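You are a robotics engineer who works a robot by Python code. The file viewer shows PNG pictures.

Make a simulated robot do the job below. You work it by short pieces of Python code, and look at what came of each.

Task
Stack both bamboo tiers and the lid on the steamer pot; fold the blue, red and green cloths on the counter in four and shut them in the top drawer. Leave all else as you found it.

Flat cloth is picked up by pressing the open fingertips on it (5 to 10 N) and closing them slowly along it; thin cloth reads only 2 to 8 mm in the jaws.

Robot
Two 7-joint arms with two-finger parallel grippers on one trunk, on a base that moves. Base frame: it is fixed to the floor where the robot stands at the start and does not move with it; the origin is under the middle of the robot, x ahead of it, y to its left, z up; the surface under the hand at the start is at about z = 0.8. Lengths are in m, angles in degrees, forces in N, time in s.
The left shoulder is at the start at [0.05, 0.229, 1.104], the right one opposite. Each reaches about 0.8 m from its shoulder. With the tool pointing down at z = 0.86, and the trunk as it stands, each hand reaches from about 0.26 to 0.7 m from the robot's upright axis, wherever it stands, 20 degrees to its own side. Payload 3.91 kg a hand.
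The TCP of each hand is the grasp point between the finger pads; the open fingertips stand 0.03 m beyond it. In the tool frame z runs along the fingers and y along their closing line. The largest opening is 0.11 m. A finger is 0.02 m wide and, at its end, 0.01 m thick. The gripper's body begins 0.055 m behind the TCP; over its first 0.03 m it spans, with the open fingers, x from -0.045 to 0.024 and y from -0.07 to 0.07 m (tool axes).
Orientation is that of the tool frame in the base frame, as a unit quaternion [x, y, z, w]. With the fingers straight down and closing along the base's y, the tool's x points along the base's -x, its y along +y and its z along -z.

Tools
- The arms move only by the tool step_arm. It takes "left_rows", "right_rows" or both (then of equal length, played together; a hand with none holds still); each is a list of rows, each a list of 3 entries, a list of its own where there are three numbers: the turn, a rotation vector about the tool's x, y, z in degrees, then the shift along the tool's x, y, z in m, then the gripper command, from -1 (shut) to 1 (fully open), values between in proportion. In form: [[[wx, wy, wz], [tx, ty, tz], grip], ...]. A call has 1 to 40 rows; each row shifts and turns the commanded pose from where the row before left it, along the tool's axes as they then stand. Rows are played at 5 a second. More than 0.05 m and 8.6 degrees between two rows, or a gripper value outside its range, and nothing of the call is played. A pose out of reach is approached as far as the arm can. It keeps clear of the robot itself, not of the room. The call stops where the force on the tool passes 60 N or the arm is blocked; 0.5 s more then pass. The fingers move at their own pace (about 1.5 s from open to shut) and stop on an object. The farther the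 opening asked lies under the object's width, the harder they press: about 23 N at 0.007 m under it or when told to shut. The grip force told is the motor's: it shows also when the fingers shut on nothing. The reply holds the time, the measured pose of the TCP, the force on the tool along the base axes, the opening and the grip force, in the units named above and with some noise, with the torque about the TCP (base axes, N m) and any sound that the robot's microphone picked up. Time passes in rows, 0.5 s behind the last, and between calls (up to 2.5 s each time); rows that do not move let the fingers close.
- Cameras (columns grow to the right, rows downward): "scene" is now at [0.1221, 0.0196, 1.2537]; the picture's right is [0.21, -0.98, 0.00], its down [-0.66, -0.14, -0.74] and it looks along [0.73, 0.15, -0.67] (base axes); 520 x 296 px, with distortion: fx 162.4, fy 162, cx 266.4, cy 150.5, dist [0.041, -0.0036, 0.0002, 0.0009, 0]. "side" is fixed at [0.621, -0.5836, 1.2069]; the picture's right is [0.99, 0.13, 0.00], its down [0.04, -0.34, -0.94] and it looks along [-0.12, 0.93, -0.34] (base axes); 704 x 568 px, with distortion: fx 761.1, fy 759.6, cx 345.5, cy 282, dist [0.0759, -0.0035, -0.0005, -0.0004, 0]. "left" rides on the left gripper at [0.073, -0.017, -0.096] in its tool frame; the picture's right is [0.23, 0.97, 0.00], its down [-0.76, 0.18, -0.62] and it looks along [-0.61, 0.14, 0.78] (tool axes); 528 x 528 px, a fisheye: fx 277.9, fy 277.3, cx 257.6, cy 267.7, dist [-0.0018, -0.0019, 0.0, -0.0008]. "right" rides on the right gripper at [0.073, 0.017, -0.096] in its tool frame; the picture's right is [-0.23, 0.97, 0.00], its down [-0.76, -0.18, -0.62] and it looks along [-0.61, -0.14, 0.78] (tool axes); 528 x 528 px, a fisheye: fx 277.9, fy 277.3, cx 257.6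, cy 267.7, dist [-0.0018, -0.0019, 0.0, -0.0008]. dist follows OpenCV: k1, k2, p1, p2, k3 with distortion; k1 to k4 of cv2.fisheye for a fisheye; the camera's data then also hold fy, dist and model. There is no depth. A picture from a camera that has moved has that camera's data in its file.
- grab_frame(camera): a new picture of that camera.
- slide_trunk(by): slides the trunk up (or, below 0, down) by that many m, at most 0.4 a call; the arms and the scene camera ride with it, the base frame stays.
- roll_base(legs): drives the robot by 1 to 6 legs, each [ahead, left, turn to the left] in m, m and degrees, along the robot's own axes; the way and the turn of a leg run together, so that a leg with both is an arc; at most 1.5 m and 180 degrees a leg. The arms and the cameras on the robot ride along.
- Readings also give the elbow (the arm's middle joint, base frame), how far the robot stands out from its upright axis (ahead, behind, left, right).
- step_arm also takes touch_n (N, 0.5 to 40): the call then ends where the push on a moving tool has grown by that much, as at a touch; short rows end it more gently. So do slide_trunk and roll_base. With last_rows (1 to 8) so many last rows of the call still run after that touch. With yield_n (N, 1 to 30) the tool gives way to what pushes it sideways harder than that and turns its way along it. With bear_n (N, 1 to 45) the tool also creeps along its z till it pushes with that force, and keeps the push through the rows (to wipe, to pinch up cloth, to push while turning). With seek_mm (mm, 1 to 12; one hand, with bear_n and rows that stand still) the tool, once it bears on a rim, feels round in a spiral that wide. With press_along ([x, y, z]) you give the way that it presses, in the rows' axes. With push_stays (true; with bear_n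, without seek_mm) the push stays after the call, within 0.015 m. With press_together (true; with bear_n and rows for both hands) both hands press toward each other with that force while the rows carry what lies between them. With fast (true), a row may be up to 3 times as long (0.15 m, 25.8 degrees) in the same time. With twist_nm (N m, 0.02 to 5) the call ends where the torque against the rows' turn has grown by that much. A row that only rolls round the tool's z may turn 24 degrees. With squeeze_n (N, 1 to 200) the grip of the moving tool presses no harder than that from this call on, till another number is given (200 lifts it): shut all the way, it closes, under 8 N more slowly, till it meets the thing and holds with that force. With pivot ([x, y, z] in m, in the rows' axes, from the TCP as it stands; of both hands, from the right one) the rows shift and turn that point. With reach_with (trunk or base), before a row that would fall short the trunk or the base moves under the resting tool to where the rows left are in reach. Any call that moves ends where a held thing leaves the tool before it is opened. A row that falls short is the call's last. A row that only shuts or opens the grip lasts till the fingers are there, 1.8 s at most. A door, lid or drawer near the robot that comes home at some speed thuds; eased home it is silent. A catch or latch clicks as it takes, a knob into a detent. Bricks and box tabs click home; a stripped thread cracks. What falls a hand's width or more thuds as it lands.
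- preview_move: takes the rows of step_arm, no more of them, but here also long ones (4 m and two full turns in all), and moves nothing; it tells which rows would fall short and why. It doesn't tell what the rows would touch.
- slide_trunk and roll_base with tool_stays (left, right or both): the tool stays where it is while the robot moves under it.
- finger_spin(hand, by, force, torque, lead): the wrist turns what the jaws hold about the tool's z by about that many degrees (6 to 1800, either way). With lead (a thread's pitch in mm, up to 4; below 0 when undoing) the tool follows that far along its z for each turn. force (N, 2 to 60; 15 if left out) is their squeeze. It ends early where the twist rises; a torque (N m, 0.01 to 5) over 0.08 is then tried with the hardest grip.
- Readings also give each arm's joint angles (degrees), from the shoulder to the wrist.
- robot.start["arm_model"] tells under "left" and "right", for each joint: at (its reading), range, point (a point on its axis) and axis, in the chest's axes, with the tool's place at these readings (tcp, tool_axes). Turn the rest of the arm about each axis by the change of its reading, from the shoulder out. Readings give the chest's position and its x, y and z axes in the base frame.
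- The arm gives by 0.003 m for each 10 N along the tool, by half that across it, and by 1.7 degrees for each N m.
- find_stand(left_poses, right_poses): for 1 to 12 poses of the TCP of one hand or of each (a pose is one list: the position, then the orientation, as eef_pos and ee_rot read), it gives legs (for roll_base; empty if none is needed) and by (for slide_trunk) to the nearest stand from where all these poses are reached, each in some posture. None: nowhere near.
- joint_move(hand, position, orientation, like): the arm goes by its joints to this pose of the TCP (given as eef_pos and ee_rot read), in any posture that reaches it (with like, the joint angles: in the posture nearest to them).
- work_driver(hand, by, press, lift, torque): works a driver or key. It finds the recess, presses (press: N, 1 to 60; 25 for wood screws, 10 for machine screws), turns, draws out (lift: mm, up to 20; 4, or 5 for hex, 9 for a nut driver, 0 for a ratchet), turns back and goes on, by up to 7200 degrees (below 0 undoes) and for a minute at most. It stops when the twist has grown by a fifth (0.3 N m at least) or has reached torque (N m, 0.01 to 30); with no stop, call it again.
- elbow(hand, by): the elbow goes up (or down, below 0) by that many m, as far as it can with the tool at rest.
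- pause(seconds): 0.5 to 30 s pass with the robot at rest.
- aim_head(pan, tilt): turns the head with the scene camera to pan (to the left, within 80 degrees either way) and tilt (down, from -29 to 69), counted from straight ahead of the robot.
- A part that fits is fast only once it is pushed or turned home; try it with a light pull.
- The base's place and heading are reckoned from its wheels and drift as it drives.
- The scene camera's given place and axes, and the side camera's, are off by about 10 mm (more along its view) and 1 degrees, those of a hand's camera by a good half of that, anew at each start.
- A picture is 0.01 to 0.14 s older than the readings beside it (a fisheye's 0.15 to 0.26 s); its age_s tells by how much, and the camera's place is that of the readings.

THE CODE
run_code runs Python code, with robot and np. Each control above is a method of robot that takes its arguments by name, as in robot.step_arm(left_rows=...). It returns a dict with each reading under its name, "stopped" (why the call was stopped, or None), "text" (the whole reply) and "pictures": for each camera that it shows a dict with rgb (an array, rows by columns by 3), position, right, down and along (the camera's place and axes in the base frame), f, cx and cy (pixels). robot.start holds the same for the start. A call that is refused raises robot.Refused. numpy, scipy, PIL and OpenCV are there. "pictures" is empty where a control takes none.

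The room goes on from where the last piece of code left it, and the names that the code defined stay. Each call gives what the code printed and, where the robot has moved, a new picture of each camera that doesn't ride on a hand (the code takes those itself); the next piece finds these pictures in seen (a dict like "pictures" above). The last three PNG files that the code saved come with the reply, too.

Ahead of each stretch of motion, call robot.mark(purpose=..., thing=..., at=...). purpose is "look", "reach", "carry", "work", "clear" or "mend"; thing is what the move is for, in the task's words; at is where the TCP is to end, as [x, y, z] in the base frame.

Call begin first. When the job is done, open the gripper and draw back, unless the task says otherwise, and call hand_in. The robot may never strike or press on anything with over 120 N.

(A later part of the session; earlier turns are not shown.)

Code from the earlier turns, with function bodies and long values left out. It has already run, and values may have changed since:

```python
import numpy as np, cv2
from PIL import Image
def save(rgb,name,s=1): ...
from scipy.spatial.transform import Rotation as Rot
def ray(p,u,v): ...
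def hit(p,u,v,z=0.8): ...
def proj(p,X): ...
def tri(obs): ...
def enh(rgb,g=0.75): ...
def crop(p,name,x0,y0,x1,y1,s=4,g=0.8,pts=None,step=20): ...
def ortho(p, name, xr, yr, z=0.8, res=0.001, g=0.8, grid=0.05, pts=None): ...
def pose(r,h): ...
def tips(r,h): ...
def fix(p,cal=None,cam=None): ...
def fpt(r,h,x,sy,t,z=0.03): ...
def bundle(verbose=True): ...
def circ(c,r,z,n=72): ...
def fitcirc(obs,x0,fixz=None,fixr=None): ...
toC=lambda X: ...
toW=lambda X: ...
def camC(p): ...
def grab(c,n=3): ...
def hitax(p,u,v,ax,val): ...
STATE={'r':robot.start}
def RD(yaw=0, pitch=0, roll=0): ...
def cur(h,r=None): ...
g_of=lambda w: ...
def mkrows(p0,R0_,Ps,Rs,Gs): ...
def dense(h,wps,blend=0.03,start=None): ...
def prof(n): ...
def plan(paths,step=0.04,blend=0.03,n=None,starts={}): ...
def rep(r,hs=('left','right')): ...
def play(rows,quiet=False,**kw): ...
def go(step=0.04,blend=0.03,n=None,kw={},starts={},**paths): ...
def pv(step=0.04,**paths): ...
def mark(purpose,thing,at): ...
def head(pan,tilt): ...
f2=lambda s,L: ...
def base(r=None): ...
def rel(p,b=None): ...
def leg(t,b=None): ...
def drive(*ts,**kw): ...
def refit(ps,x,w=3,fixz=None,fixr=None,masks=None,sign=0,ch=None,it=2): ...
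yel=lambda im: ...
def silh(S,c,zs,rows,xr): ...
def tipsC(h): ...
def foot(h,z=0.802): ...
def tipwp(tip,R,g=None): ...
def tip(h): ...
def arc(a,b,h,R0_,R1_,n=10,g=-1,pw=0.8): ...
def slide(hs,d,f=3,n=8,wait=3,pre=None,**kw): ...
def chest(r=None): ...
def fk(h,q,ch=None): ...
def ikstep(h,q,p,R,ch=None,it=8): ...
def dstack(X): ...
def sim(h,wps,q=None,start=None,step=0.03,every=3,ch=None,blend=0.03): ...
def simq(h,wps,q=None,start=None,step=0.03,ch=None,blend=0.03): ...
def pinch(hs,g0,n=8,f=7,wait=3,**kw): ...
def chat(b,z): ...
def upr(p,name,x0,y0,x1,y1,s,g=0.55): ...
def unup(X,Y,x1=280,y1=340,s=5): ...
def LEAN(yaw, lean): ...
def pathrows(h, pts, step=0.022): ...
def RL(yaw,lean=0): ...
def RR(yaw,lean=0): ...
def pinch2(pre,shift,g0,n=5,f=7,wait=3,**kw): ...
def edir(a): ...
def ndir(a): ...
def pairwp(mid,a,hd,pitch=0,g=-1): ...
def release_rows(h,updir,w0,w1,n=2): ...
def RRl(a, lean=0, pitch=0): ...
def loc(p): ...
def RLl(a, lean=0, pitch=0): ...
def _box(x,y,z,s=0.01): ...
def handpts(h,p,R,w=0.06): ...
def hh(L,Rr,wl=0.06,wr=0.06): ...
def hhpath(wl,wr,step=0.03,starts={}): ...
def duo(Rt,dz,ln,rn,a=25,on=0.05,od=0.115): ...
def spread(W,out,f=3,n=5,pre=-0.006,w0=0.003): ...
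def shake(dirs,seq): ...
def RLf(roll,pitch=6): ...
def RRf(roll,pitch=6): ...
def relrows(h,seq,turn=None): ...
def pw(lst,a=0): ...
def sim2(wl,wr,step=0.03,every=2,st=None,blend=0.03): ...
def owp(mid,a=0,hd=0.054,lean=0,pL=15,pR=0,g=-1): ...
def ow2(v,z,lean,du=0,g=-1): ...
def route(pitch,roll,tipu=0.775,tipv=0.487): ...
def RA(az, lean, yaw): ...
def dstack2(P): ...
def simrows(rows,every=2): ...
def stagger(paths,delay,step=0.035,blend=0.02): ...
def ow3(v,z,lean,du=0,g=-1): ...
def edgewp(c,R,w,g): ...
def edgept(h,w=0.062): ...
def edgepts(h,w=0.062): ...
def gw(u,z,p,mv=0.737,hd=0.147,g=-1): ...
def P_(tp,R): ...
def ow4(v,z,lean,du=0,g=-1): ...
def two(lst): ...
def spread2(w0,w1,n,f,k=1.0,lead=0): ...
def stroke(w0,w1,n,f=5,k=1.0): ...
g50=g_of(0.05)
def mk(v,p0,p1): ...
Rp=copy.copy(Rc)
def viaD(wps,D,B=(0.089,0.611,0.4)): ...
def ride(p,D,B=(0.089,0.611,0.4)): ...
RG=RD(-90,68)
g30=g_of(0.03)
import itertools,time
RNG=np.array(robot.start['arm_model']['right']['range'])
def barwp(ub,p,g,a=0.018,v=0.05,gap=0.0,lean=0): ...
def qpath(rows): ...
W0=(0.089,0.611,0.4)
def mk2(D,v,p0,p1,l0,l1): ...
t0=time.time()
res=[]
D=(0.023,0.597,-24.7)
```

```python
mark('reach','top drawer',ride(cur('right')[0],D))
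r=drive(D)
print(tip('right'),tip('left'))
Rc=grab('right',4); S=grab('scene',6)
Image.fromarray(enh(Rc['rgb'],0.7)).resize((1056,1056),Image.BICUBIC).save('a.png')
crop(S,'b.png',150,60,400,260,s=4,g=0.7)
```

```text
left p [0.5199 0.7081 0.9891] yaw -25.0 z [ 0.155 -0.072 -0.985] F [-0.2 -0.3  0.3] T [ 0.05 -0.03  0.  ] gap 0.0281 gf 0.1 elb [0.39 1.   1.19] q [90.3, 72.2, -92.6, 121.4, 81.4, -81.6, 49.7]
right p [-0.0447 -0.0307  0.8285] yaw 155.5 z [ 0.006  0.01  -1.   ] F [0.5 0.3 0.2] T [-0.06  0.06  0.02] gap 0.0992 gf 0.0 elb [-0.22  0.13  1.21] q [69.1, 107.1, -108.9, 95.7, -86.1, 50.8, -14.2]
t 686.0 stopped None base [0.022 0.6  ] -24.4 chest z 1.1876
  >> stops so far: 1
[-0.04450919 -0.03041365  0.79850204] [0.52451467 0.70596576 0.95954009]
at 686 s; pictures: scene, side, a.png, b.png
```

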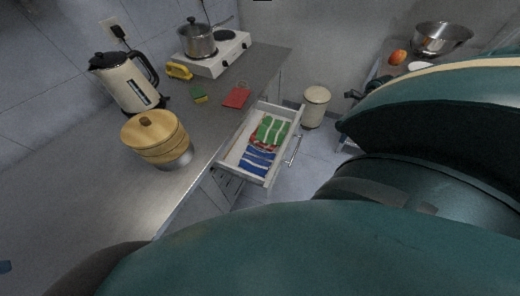

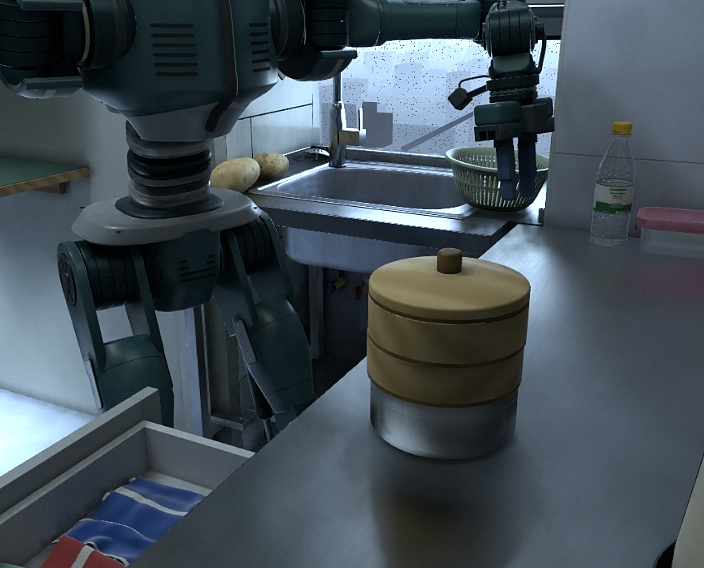

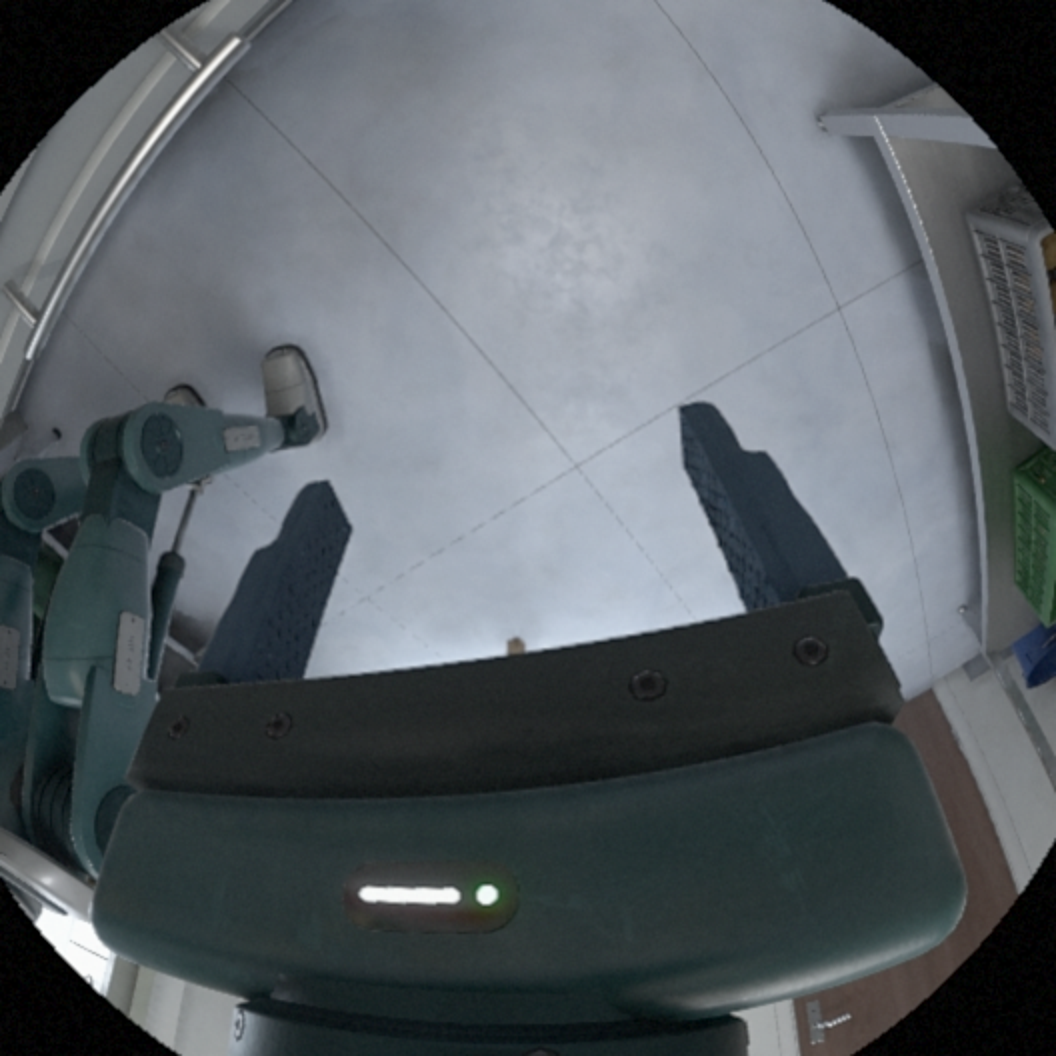

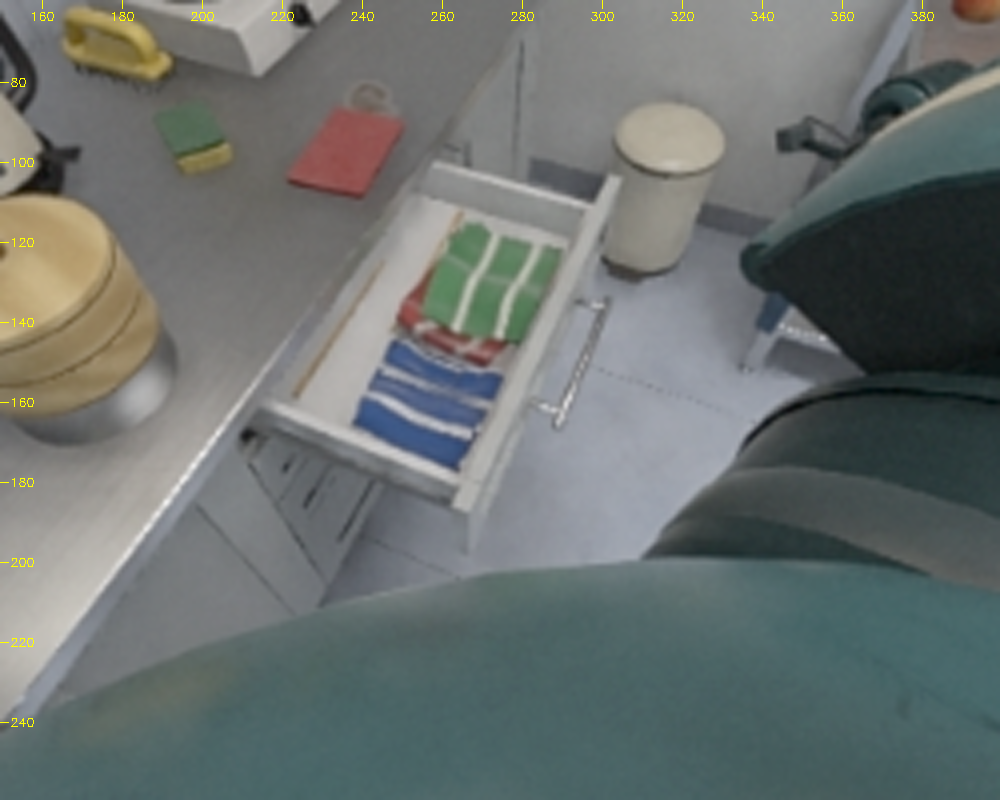

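```python
print(tri([(Rc,121.5,21),(S,301,134)])); print(tri([(Rc,15,178),(S,289,166)]))
print(hit(Rc,121.5,21,z=0.707),hit(Rc,15,178,z=0.707),hit(S,301,134,z=0.707),hit(S,289,166,z=0.707))
vb=0.08
app=[tipwp((0.03,0.025,0.755),RD(-192,7,10),g_of(0.05)),barwp(0.137,14,-0.9,v=vb,gap=0.022,lean=20)]
rows=plan({'right':app},0.035,0.03); simrows(rows,2)
print(robot.preview_move(right_rows=rows['right'])['text'])
```

```text
(array([ 0.14022409, -0.03772182,  0.70213753]), [array([-1.6, -2.9]), array([0.4, 0.5])])
(array([0.13721963, 0.15959905, 0.70703206]), [array([-0.8, -0.9]), array([0.3, 0.2])])
[ 0.13428257 -0.03780942  0.707     ] [0.13568994 0.15965656 0.707     ] [ 0.14269112 -0.03561302  0.707     ] [0.13862535 0.1590263  0.707     ]
1 L [0.52  0.708 0.989] [ 90  72 -93 121  81 -82  50] R [-0.037 -0.025  0.824] [  69  106 -110   96  -85   50  -15] aa 0.806 ah 0.790 hh 0.782 stack 0.239 err 0.000
3 L [0.52  0.708 0.989] [ 90  72 -93 121  81 -82  50] R [-0.001  0.001  0.801] [  70  101 -113   95  -79   47  -22] aa 0.794 ah 0.774 hh 0.754 stack 0.239 err 0.000
5 L [0.52  0.708 0.989] [ 90  72 -93 121  81 -82  50] R [0.041 0.031 0.77 ] [  70   93 -118   93  -69   41  -33] aa 0.778 ah 0.750 hh 0.725 stack 0.239 err 0.000
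7 L [0.52  0.708 0.989] [ 90  72 -93 121  81 -82  50] R [0.078 0.061 0.733] [  67   84 -122   88  -54   34  -48] aa 0.762 ah 0.730 hh 0.701 stack 0.239 err 0.000
9 L [0.52  0.708 0.989] [ 90  72 -93 121  81 -82  50] R [0.097 0.076 0.714] [  63   79 -121   85  -45   33  -58] aa 0.753 ah 0.721 hh 0.690 stack 0.239 err 0.000
min arm-arm 0.753 arm-hand 0.721 hand-hand 0.690 stack 0.239 err 0.000
every row is in reach
at 686 s; pictures: scene, side
```

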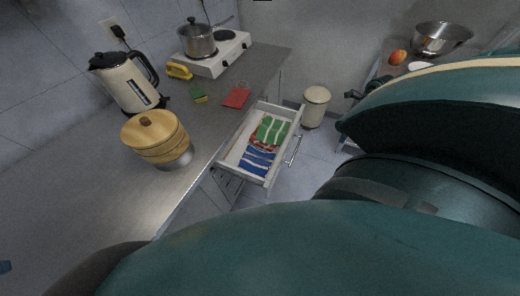

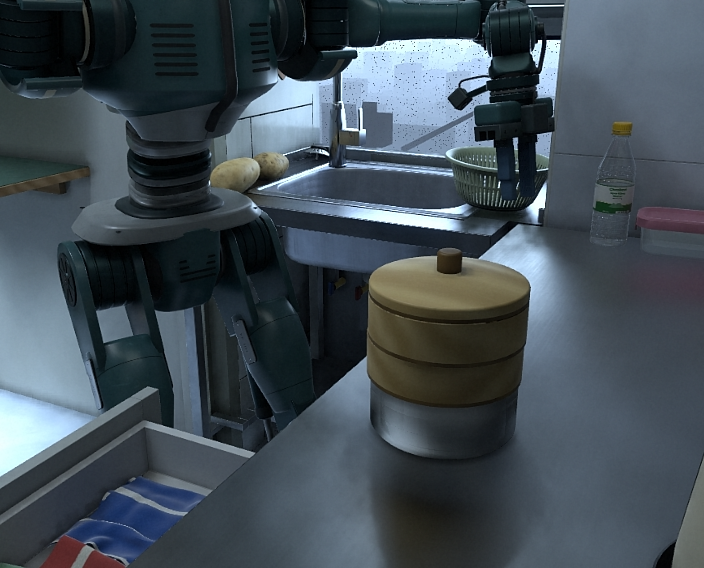

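```python
vb=0.075
app=[tipwp((0.03,0.022,0.755),RD(-192,7,10),g_of(0.05)),barwp(0.137,14,-0.9,v=vb,gap=0.016,lean=20,a=0.02)]
rows=plan({'right':app},0.033,0.03)
mark('reach','top drawer',app[-1][0])
r=play(rows)
Rc=grab('right',4); S=grab('scene',6); SD=grab('side',4)
Image.fromarray(enh(Rc['rgb'],0.7)).resize((1056,1056),Image.BICUBIC).save('a.png')
crop(S,'b.png',220,80,360,200,s=7,g=0.7)
print(tip('right'))
def pushwp(ub):
    s=np.clip((ub-0.137)/0.25,0,1)
    return barwp(ub,14+42*s,-0.9,v=vb,lean=20-4*s,a=0.02)
push=[pushwp(u) for u in (0.137,0.20,0.26,0.32,0.388)]
rows=plan({'right':push+[pushwp(0.42)]},0.016,0.01); simrows(rows,4)
print(len(rows['right']),robot.preview_move(right_rows=rows['right'][:40])['text'])
```

```text
right p [0.1019 0.0716 0.7114] yaw -174.8 z [ 0.228  0.342 -0.912] F [ 1.3 -0.1  0.2] T [-0.01  0.22  0.07] gap 0.0048 gf 0.0 elb [-0.09  0.07  1.14] q [58.5, 77.7, -115.8, 83.2, -46.6, 34.0, -57.2]
t 688.5 stopped None base [0.022 0.6  ] -24.4 chest z 1.1876
  >> right joints allow a turn about the tool's z of: [240.0, -120.0] | stops so far: 1
[0.10875884 0.08187289 0.68404614]
1 L [0.519 0.708 0.989] [ 90  72 -93 122  81 -82  50] R [0.107 0.072 0.712] [  59   77 -116   83  -47   34  -56] aa 0.750 ah 0.719 hh 0.688 stack 0.239 err 0.000
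5 L [0.519 0.708 0.989] [ 90  72 -93 122  81 -82  50] R [0.165 0.072 0.71 ] [  56   72 -111   79  -39   31  -63] aa 0.735 ah 0.701 hh 0.666 stack 0.239 err 0.000
9 L [0.519 0.708 0.989] [ 90  72 -93 122  81 -82  50] R [0.229 0.072 0.706] [  49   66 -100   73  -27   28  -77] aa 0.721 ah 0.686 hh 0.643 stack 0.239 err 0.000
13 L [0.519 0.708 0.989] [ 90  72 -93 122  81 -82  50] R [0.292 0.072 0.703] [ 42  58 -88  64 -18  28 -91] aa 0.704 ah 0.669 hh 0.624 stack 0.239 err 0.000
17 L [0.519 0.708 0.989] [ 90  72 -93 122  81 -82  50] R [0.355 0.072 0.7  ] [  38   47  -77   50  -12   33 -104] aa 0.673 ah 0.640 hh 0.607 stack 0.228 err 0.000
21 L [0.519 0.708 0.989] [ 90  72 -93 122  81 -82  50] R [0.403 0.072 0.699] [  42   37  -76   36  -12   38 -105] aa 0.629 ah 0.598 hh 0.594 stack 0.203 err 0.000
min arm-arm 0.629 arm-hand 0.598 hand-hand 0.594 stack 0.203 err 0.000
21 every row is in reach
at 689 s; pictures: scene, side, a.png, b.png
```

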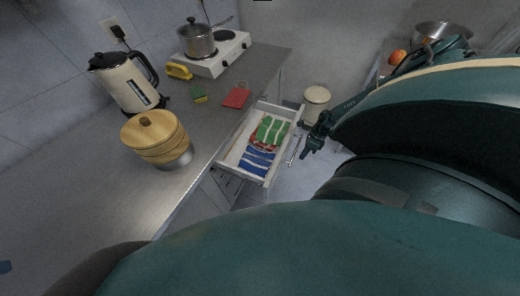

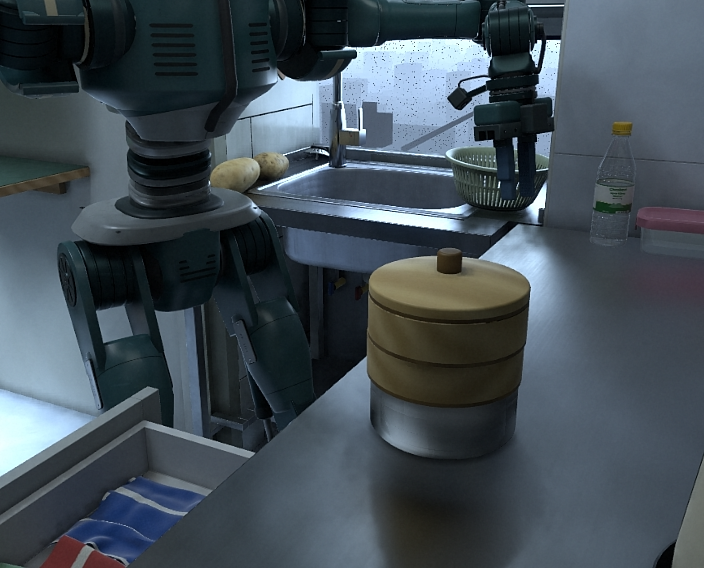

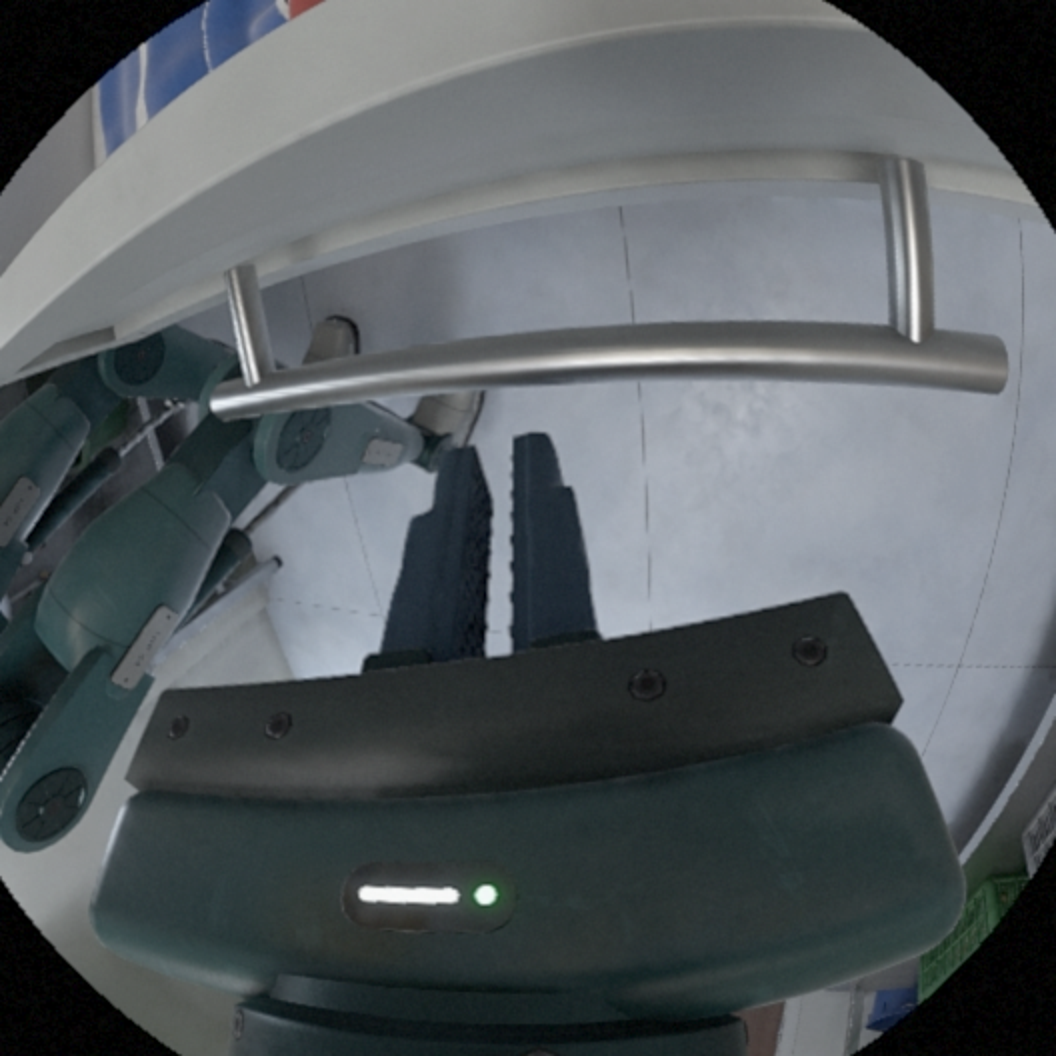

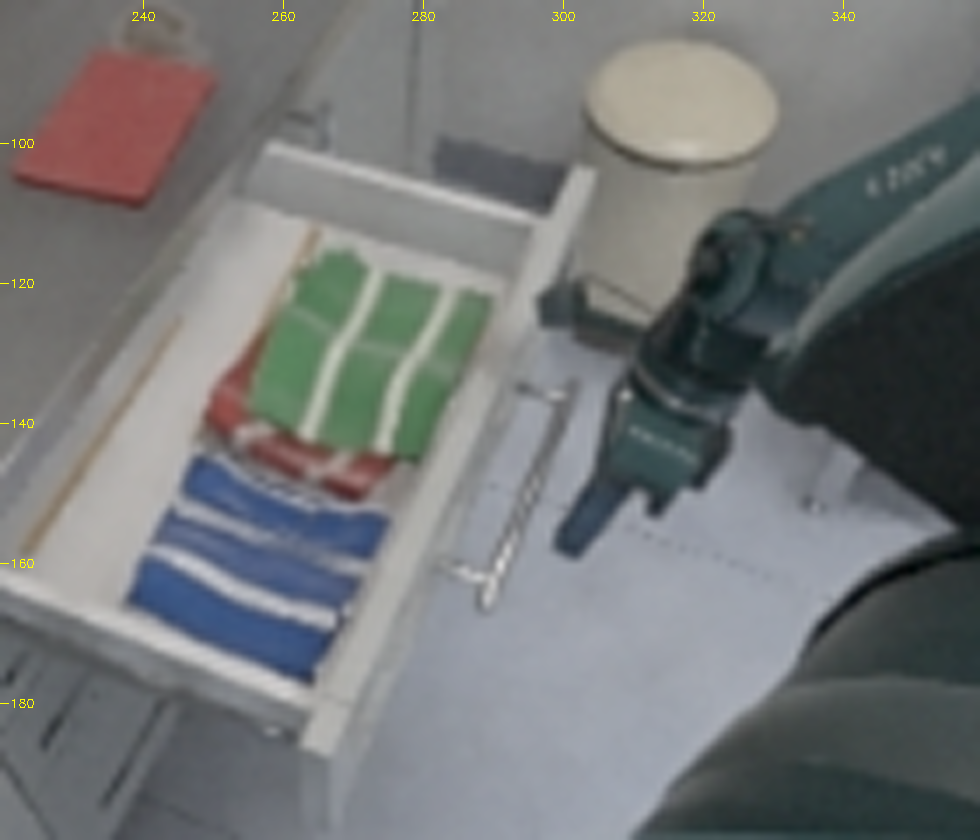

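```python
push=[pushwp(u) for u in (0.137,0.20,0.26,0.32,0.375)]
rows=plan({'right':push},0.016,0.01)
mark('work','top drawer',pushwp(0.411)[0])
r=play(rows)
Rc=grab('right',4); S=grab('scene',6); SD=grab('side',4)
Image.fromarray(enh(Rc['rgb'],0.7)).resize((1056,1056),Image.BICUBIC).save('a.png')
crop(S,'b.png',190,80,330,200,s=7,g=0.7)
print(tip('right'),Rc['position']); print(r['text'][-300:])
```

```text
right p [0.3567 0.071  0.6994] yaw -167.1 z [ 0.779  0.274 -0.564] F [-0.8  0.4 -0.7] T [-0.01  0.32  0.03] gap 0.0048 gf 0.2 elb [0.01 0.12 1.01] q [37.7, 46.9, -76.8, 49.5, -11.0, 33.2, -104.8]
t 692.7 stopped None base [0.022 0.6  ] -24.4 chest z 1.1872
  >> right joints allow a turn about the tool's z of: [310.0, -80.0] | stops so far: 1
[0.38009565 0.07922391 0.68248385] [0.32978958 0.02462928 0.81637685]
nk travel left (down, up): [-0.407, 0.096]
robot x, y, heading: [0.2299, 0.5545, -44.8]
stands out: [0.55, 0.3, 0.58, 0.51]
chest position: [0.2309, 0.556, 1.1872]
chest axes: [[0.7066, -0.7076, 0.0001], [0.7076, 0.7066, 0.0002], [-0.0002, -0.0001, 1.0]]
head pan, tilt: [-41.9, 56.0]
stops so far: 1
at 693 s; pictures: scene, side, a.png, b.png
```

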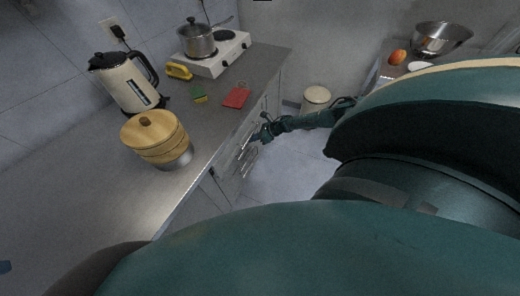

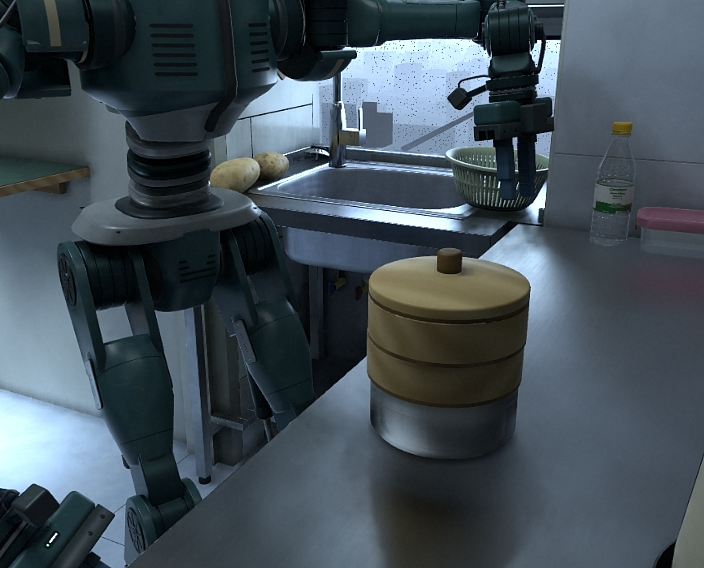

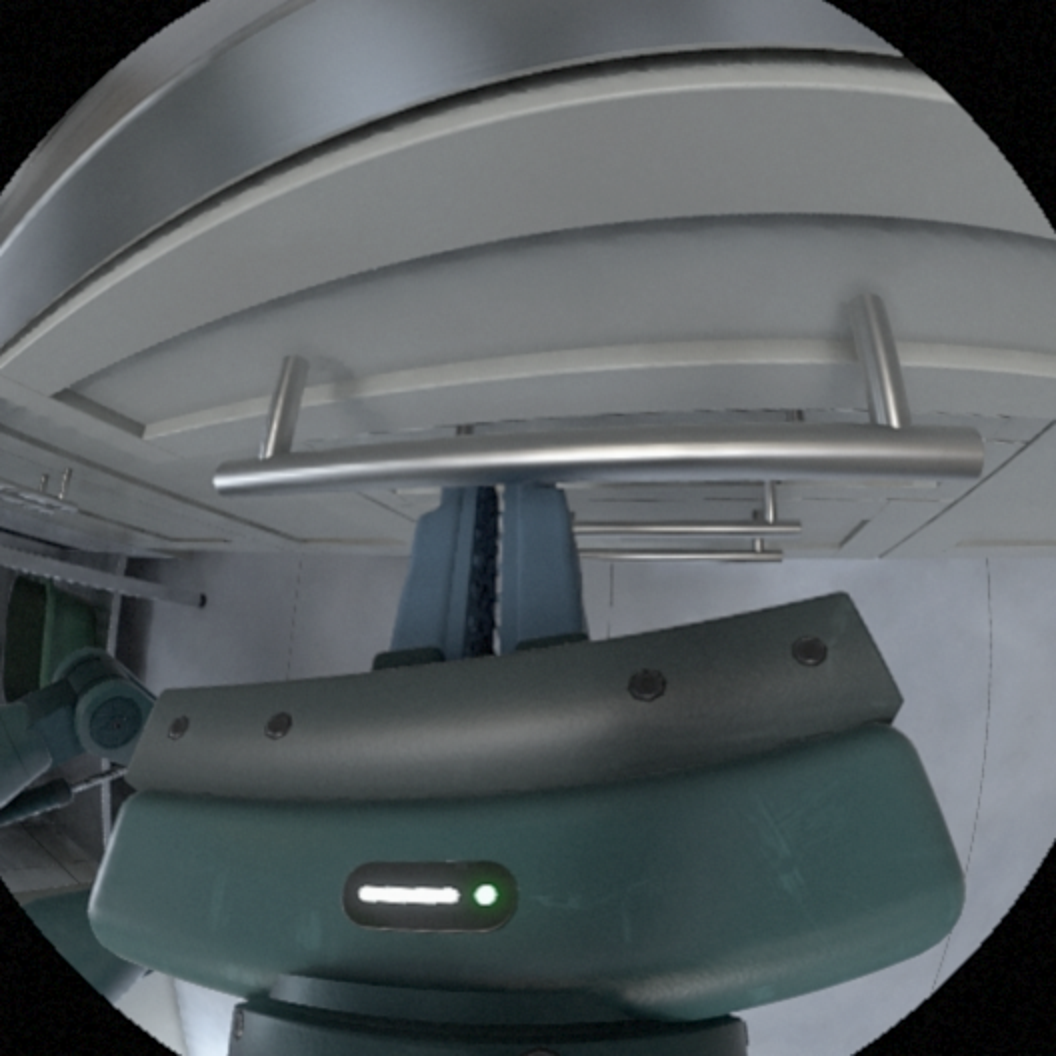

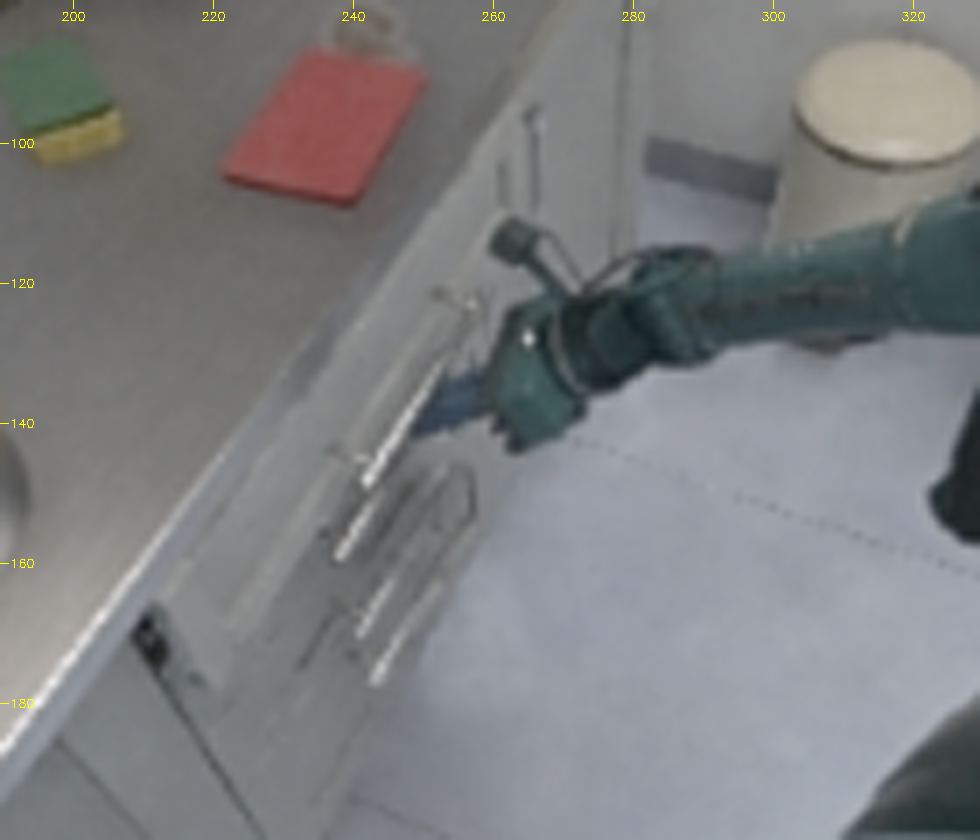

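```python
rows=plan({'right':[pushwp(0.39),pushwp(0.423)]},0.004,0.005); print(len(rows['right']))
r=play(rows,touch_n=7)
Rc=grab('right',4); S=grab('scene',6); SD=grab('side',4)
Image.fromarray(enh(Rc['rgb'],0.7)).resize((1056,1056),Image.BICUBIC).save('a.png')
crop(S,'b.png',190,80,330,200,s=7,g=0.7)
print(tip('right'),Rc['position']); print(r['text'])
```

```text
15
right p [0.4002 0.0715 0.6973] yaw -166.5 z [ 0.793  0.278 -0.541] F [ 2.1 -1.1 -3.3] T [0.02 0.4  0.06] gap 0.0052 gf 0.3 elb [0.06 0.14 1.  ] q [41.4, 37.7, -76.3, 36.2, -12.6, 37.9, -104.8]
t 696.2 stopped stopped in row 15 (right hand): the force on the tool changed by as much as was asked; the commanded pose now lies on the row's line, as far along as the tool got base [0.022 0.6  ] -24.4 chest z 1.1871
  >> right joints allow a turn about the tool's z of: [300.0, -70.0] | heard: click | stops so far: 1 | stopped in row 15 (right hand): the force on the tool changed by as much as was asked; the commanded pose now lies on the row's line, as far along as the tool got
[0.42398776 0.07981523 0.68105657] [0.36998034 0.02535841 0.81348948]
clock: 696.2
left_eef_pos: [0.7337, 0.4822, 0.9888]
left_ee_rot: [0.384, 0.919, -0.033, 0.079]
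left_ft_force: [-0.3, 0.1, 0.4]
left_torque: [0.0, -0.04, -0.01]
left_finger_gap: 0.0281
left_gripper_force: 0.1
left_joint angles: [90.3, 72.2, -92.6, 121.4, 81.4, -81.6, 49.7]
left_elbow: [0.7128, 0.8061, 1.187]
right_eef_pos: [0.4, -0.0725, 0.6973]
right_ee_rot: [0.873, -0.09, 0.477, -0.04]
right_ft_force: [1.6, -1.8, -3.3]
right_torque: [0.16, 0.37, 0.06]
right_finger_gap: 0.0052
right_gripper_force: 0.3
right_joint angles: [41.4, 37.7, -76.3, 36.2, -12.6, 37.9, -104.8]
right_elbow: [0.1041, 0.1131, 0.998]
right joints allow a turn about the tool's z of: [300.0, -70.0]
trunk travel left (down, up): [-0.407, 0.096]
robot x, y, heading: [0.2299, 0.5545, -44.8]
stands out: [0.6, 0.3, 0.58, 0.48]
chest position: [0.2311, 0.5555, 1.1871]
chest axes: [[0.7067, -0.7075, -0.0004], [0.7075, 0.7067, 0.0004], [0.0, -0.0005, 1.0]]
head pan, tilt: [-41.9, 56.0]
heard: click
stops so far: 1
stopped in row 15 (right hand): the force on the tool changed by as much as was asked; the commanded pose now lies on the row's line, as far along as the tool got
at 696 s; pictures: scene, side, a.png, b.png
```

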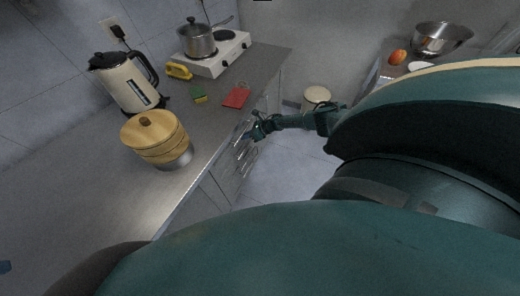

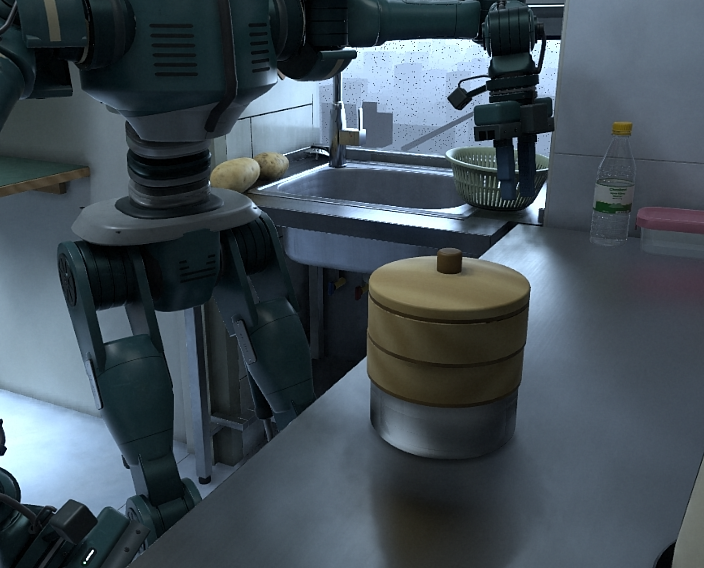

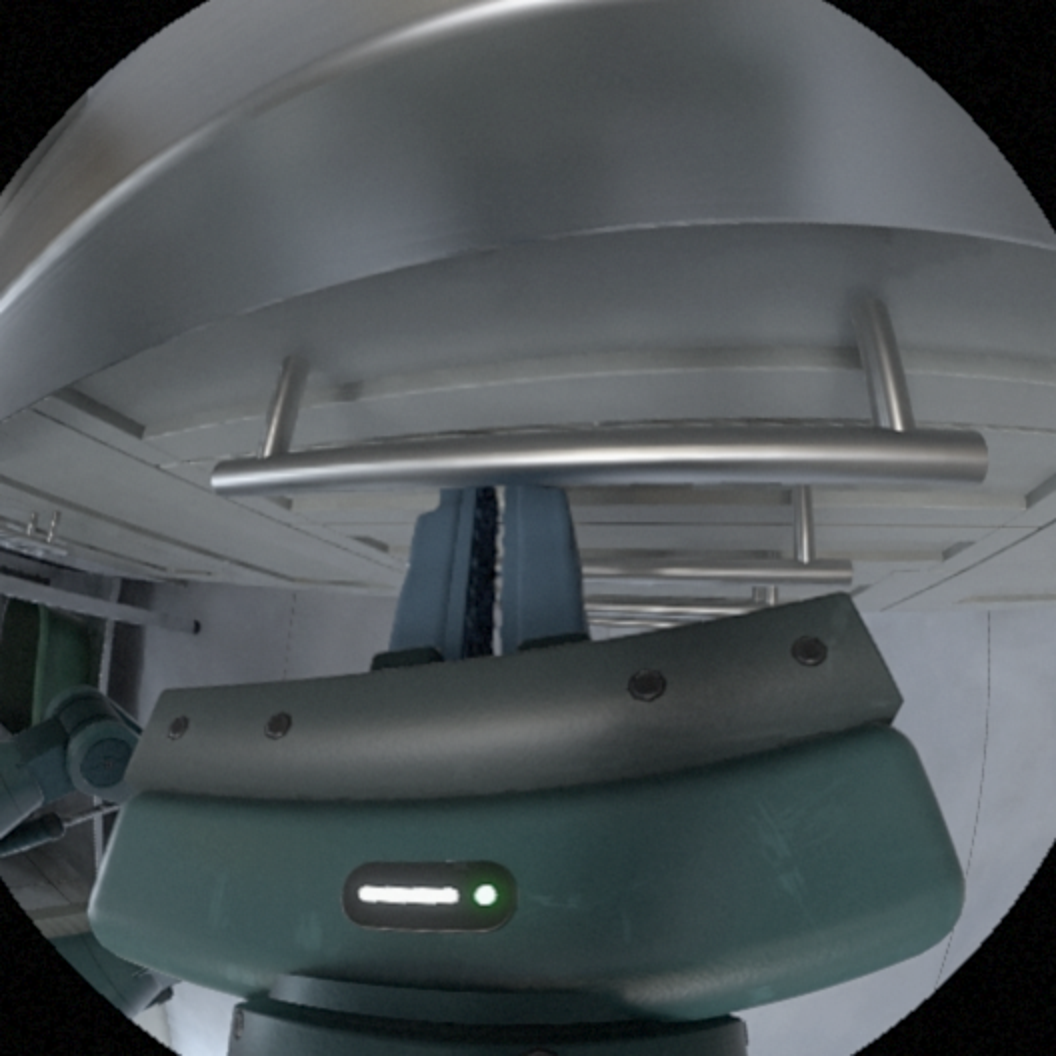

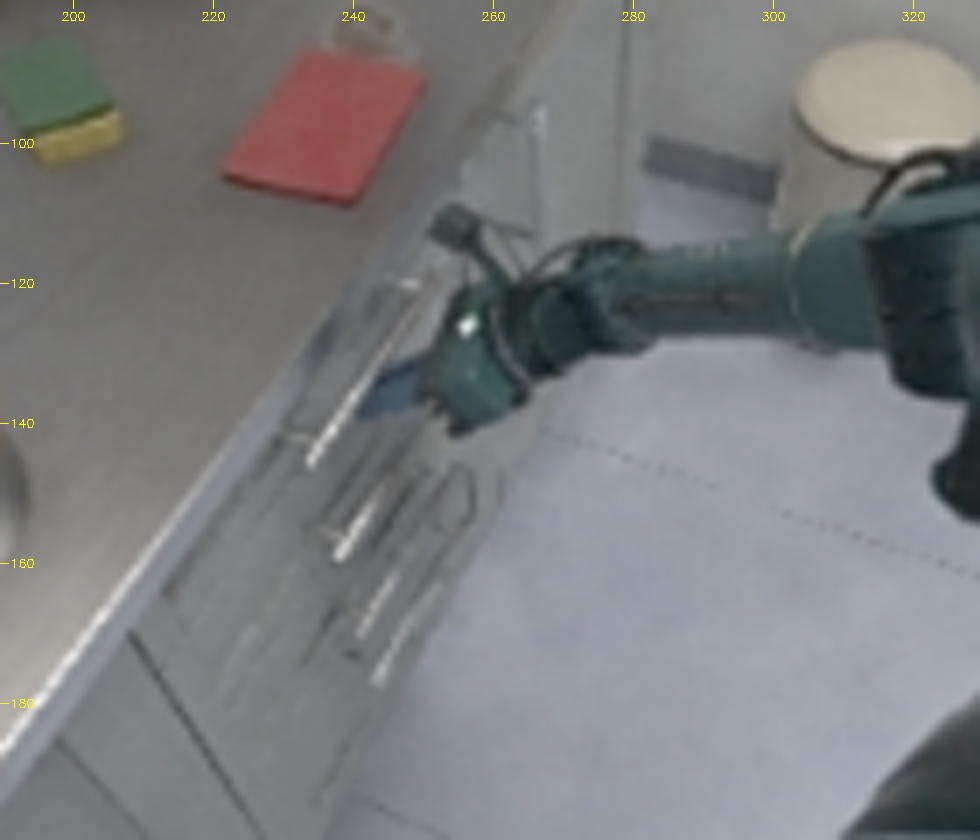

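```python
t=tip('right'); R=cur('right')[1]
Rr=[tipwp(t+np.array([-0.035,-0.006,0.010]),R,-0.9),tipwp((0.31,0.05,0.725),RD(-180,46,16),0.4),tipwp((0.255,0.04,0.77),RD(-180,36,16),1.0)]
pl,Rl=cur('left')
L=[(pl+np.array([-0.07,0.03,0.04]),Rl,1.0)]
rows=plan({'left':L,'right':Rr},0.03,0.02); simrows(rows,3)
r=robot.preview_move(left_rows=rows['left'],right_rows=rows['right']); print(len(rows['left']),r['text'])
if 'every row' in r['text']:
    mark('clear','top drawer',Rr[-1][0])
    r=play(rows)
    Rc=grab('right',6); S=grab('scene',8); SD=grab('side',4)
    Image.fromarray(enh(Rc['rgb'],0.7)).resize((1056,1056),Image.BICUBIC).save('a.png')
    crop(S,'b.png',70,0,330,230,s=4,g=0.7)
    crop(SD,'c.png',330,100,704,480,s=2,g=0.7)
```

```text
1 L [0.516 0.709 0.991] [ 91  73 -92 122  82 -82  50] R [0.391 0.07  0.7  ] [  41   40  -76   39  -12   37 -105] aa 0.641 ah 0.611 hh 0.600 stack 0.211 err 0.000
4 L [0.49  0.721 1.006] [ 92  77 -91 128  83 -84  52] R [0.325 0.053 0.727] [ 40  56 -81  60 -14  31 -98] aa 0.698 ah 0.666 hh 0.631 stack 0.261 err 0.000
7 L [0.46  0.733 1.023] [ 95  81 -89 135  86 -87  53] R [0.258 0.036 0.774] [ 53  72 -95  77 -28  30 -77] aa 0.726 ah 0.696 hh 0.656 stack 0.286 err 0.000
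9 L [0.45  0.738 1.029] [ 95  83 -89 137  87 -88  54] R [0.238 0.032 0.793] [  59   76 -100   81  -36   32  -68] aa 0.731 ah 0.702 hh 0.662 stack 0.294 err 0.000
min arm-arm 0.641 arm-hand 0.611 hand-hand 0.600 stack 0.211 err 0.000
9 every row is in reach
left p [0.4501 0.7382 1.0287] yaw -25.0 z [ 0.156 -0.078 -0.985] F [ 0.2 -0.3  0.2] T [ 0.06  0.03 -0.01] gap 0.1099 gf 0.2 elb [0.34 1.04 1.19] q [94.0, 83.0, -87.3, 137.0, 87.2, -88.1, 53.8]
right p [0.2373 0.0329 0.795 ] yaw -170.4 z [ 0.568  0.273 -0.776] F [2.  0.  0.4] T [-0.03  0.26  0.05] gap 0.1099 gf 0.0 elb [-0.08  0.07  1.14] q [57.2, 76.6, -97.3, 81.8, -37.4, 32.0, -66.8]
t 698.5 stopped None base [0.022 0.6  ] -24.4 chest z 1.1872
  >> left joints allow a turn about the tool's z of: [220.0, -110.0] | right joints allow a turn about the tool's z of: [260.0, -110.0] | stops so far: 1
at 698 s; pictures: scene, side, a.png, b.png, c.png
```

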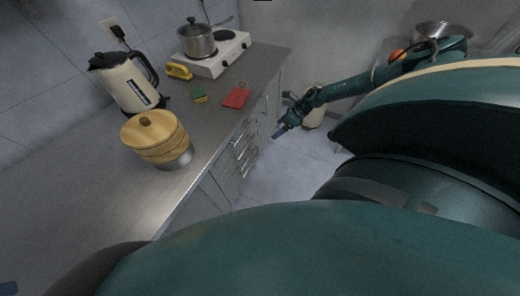

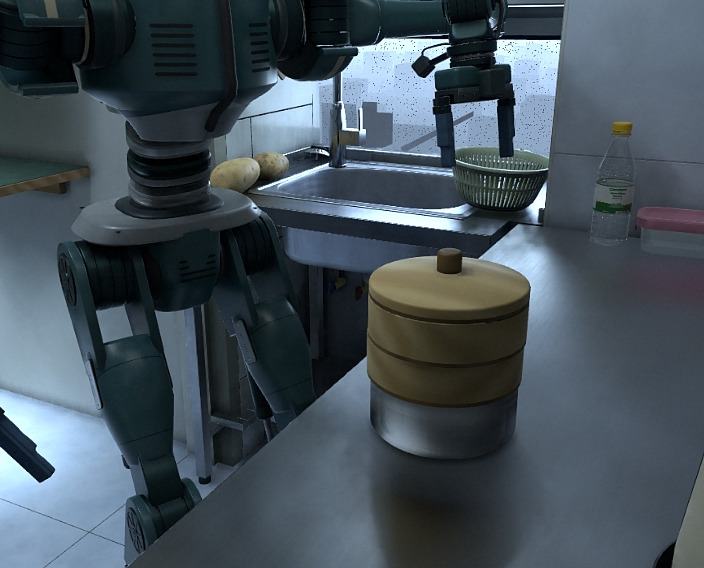

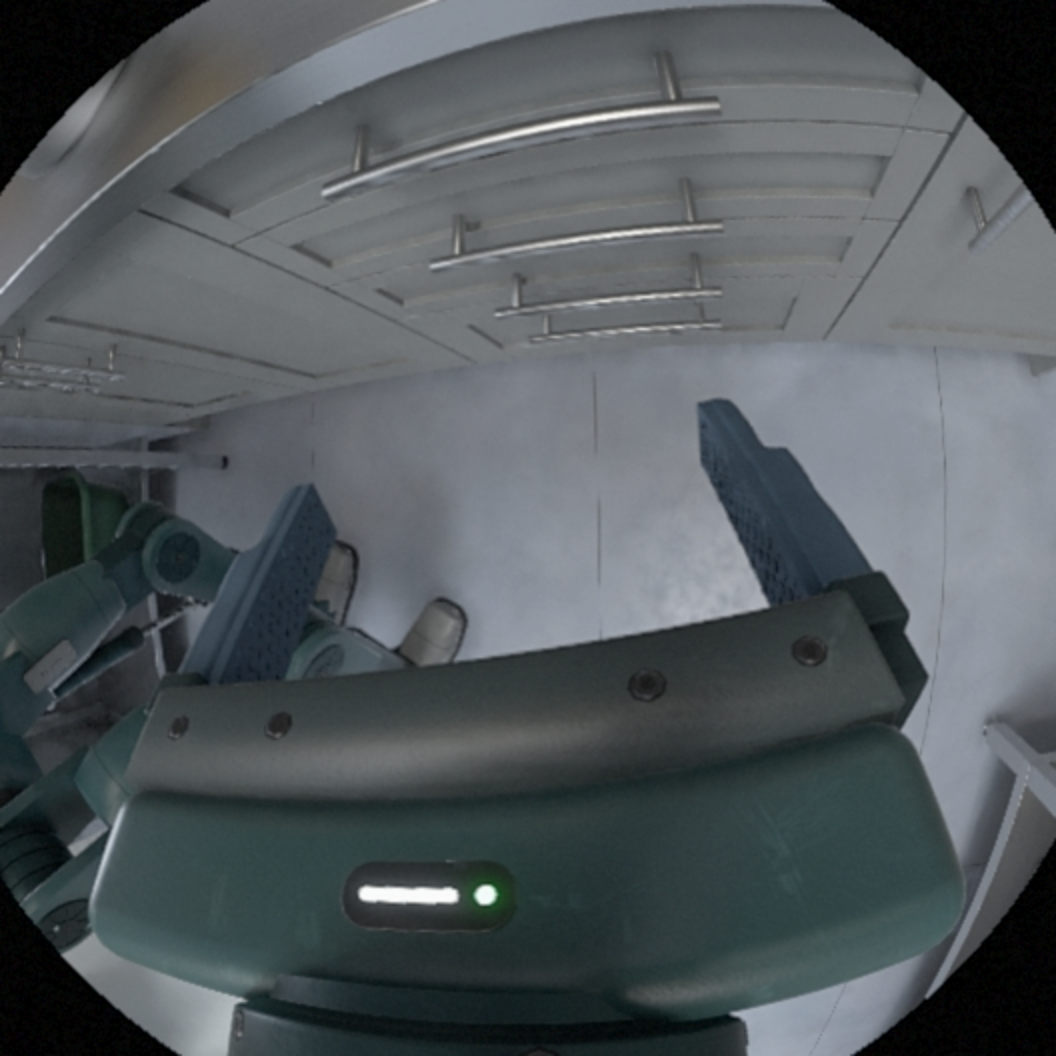

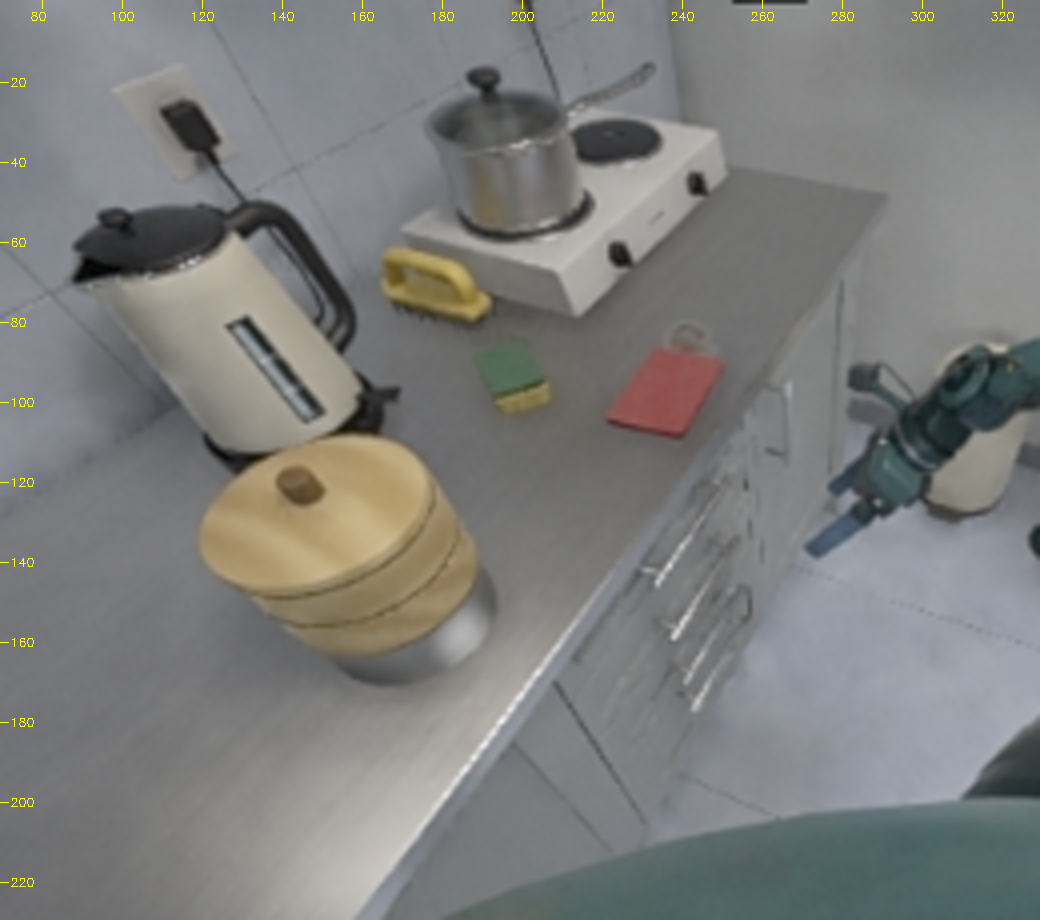

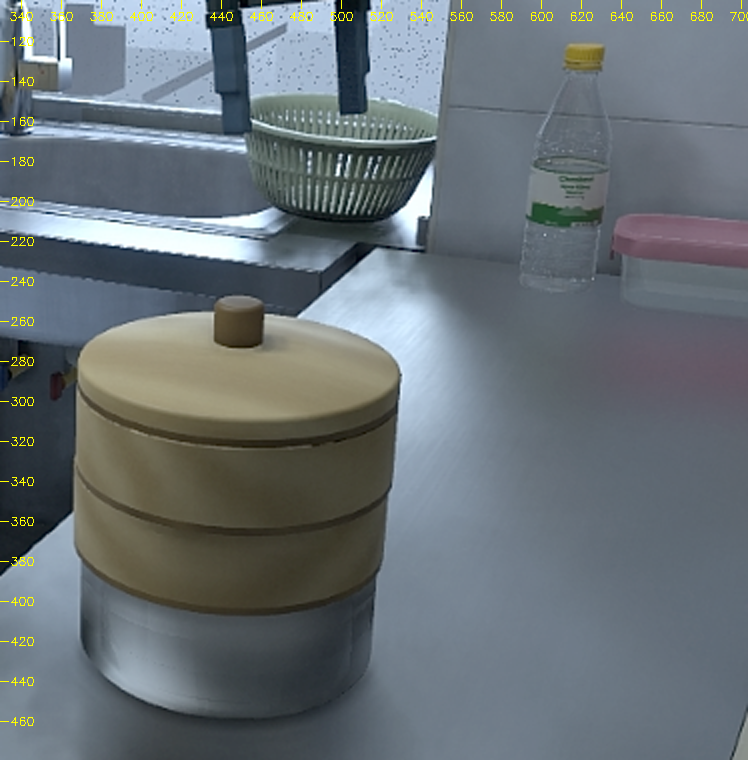

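Request:
hand_in()

```text
Handed in.
```

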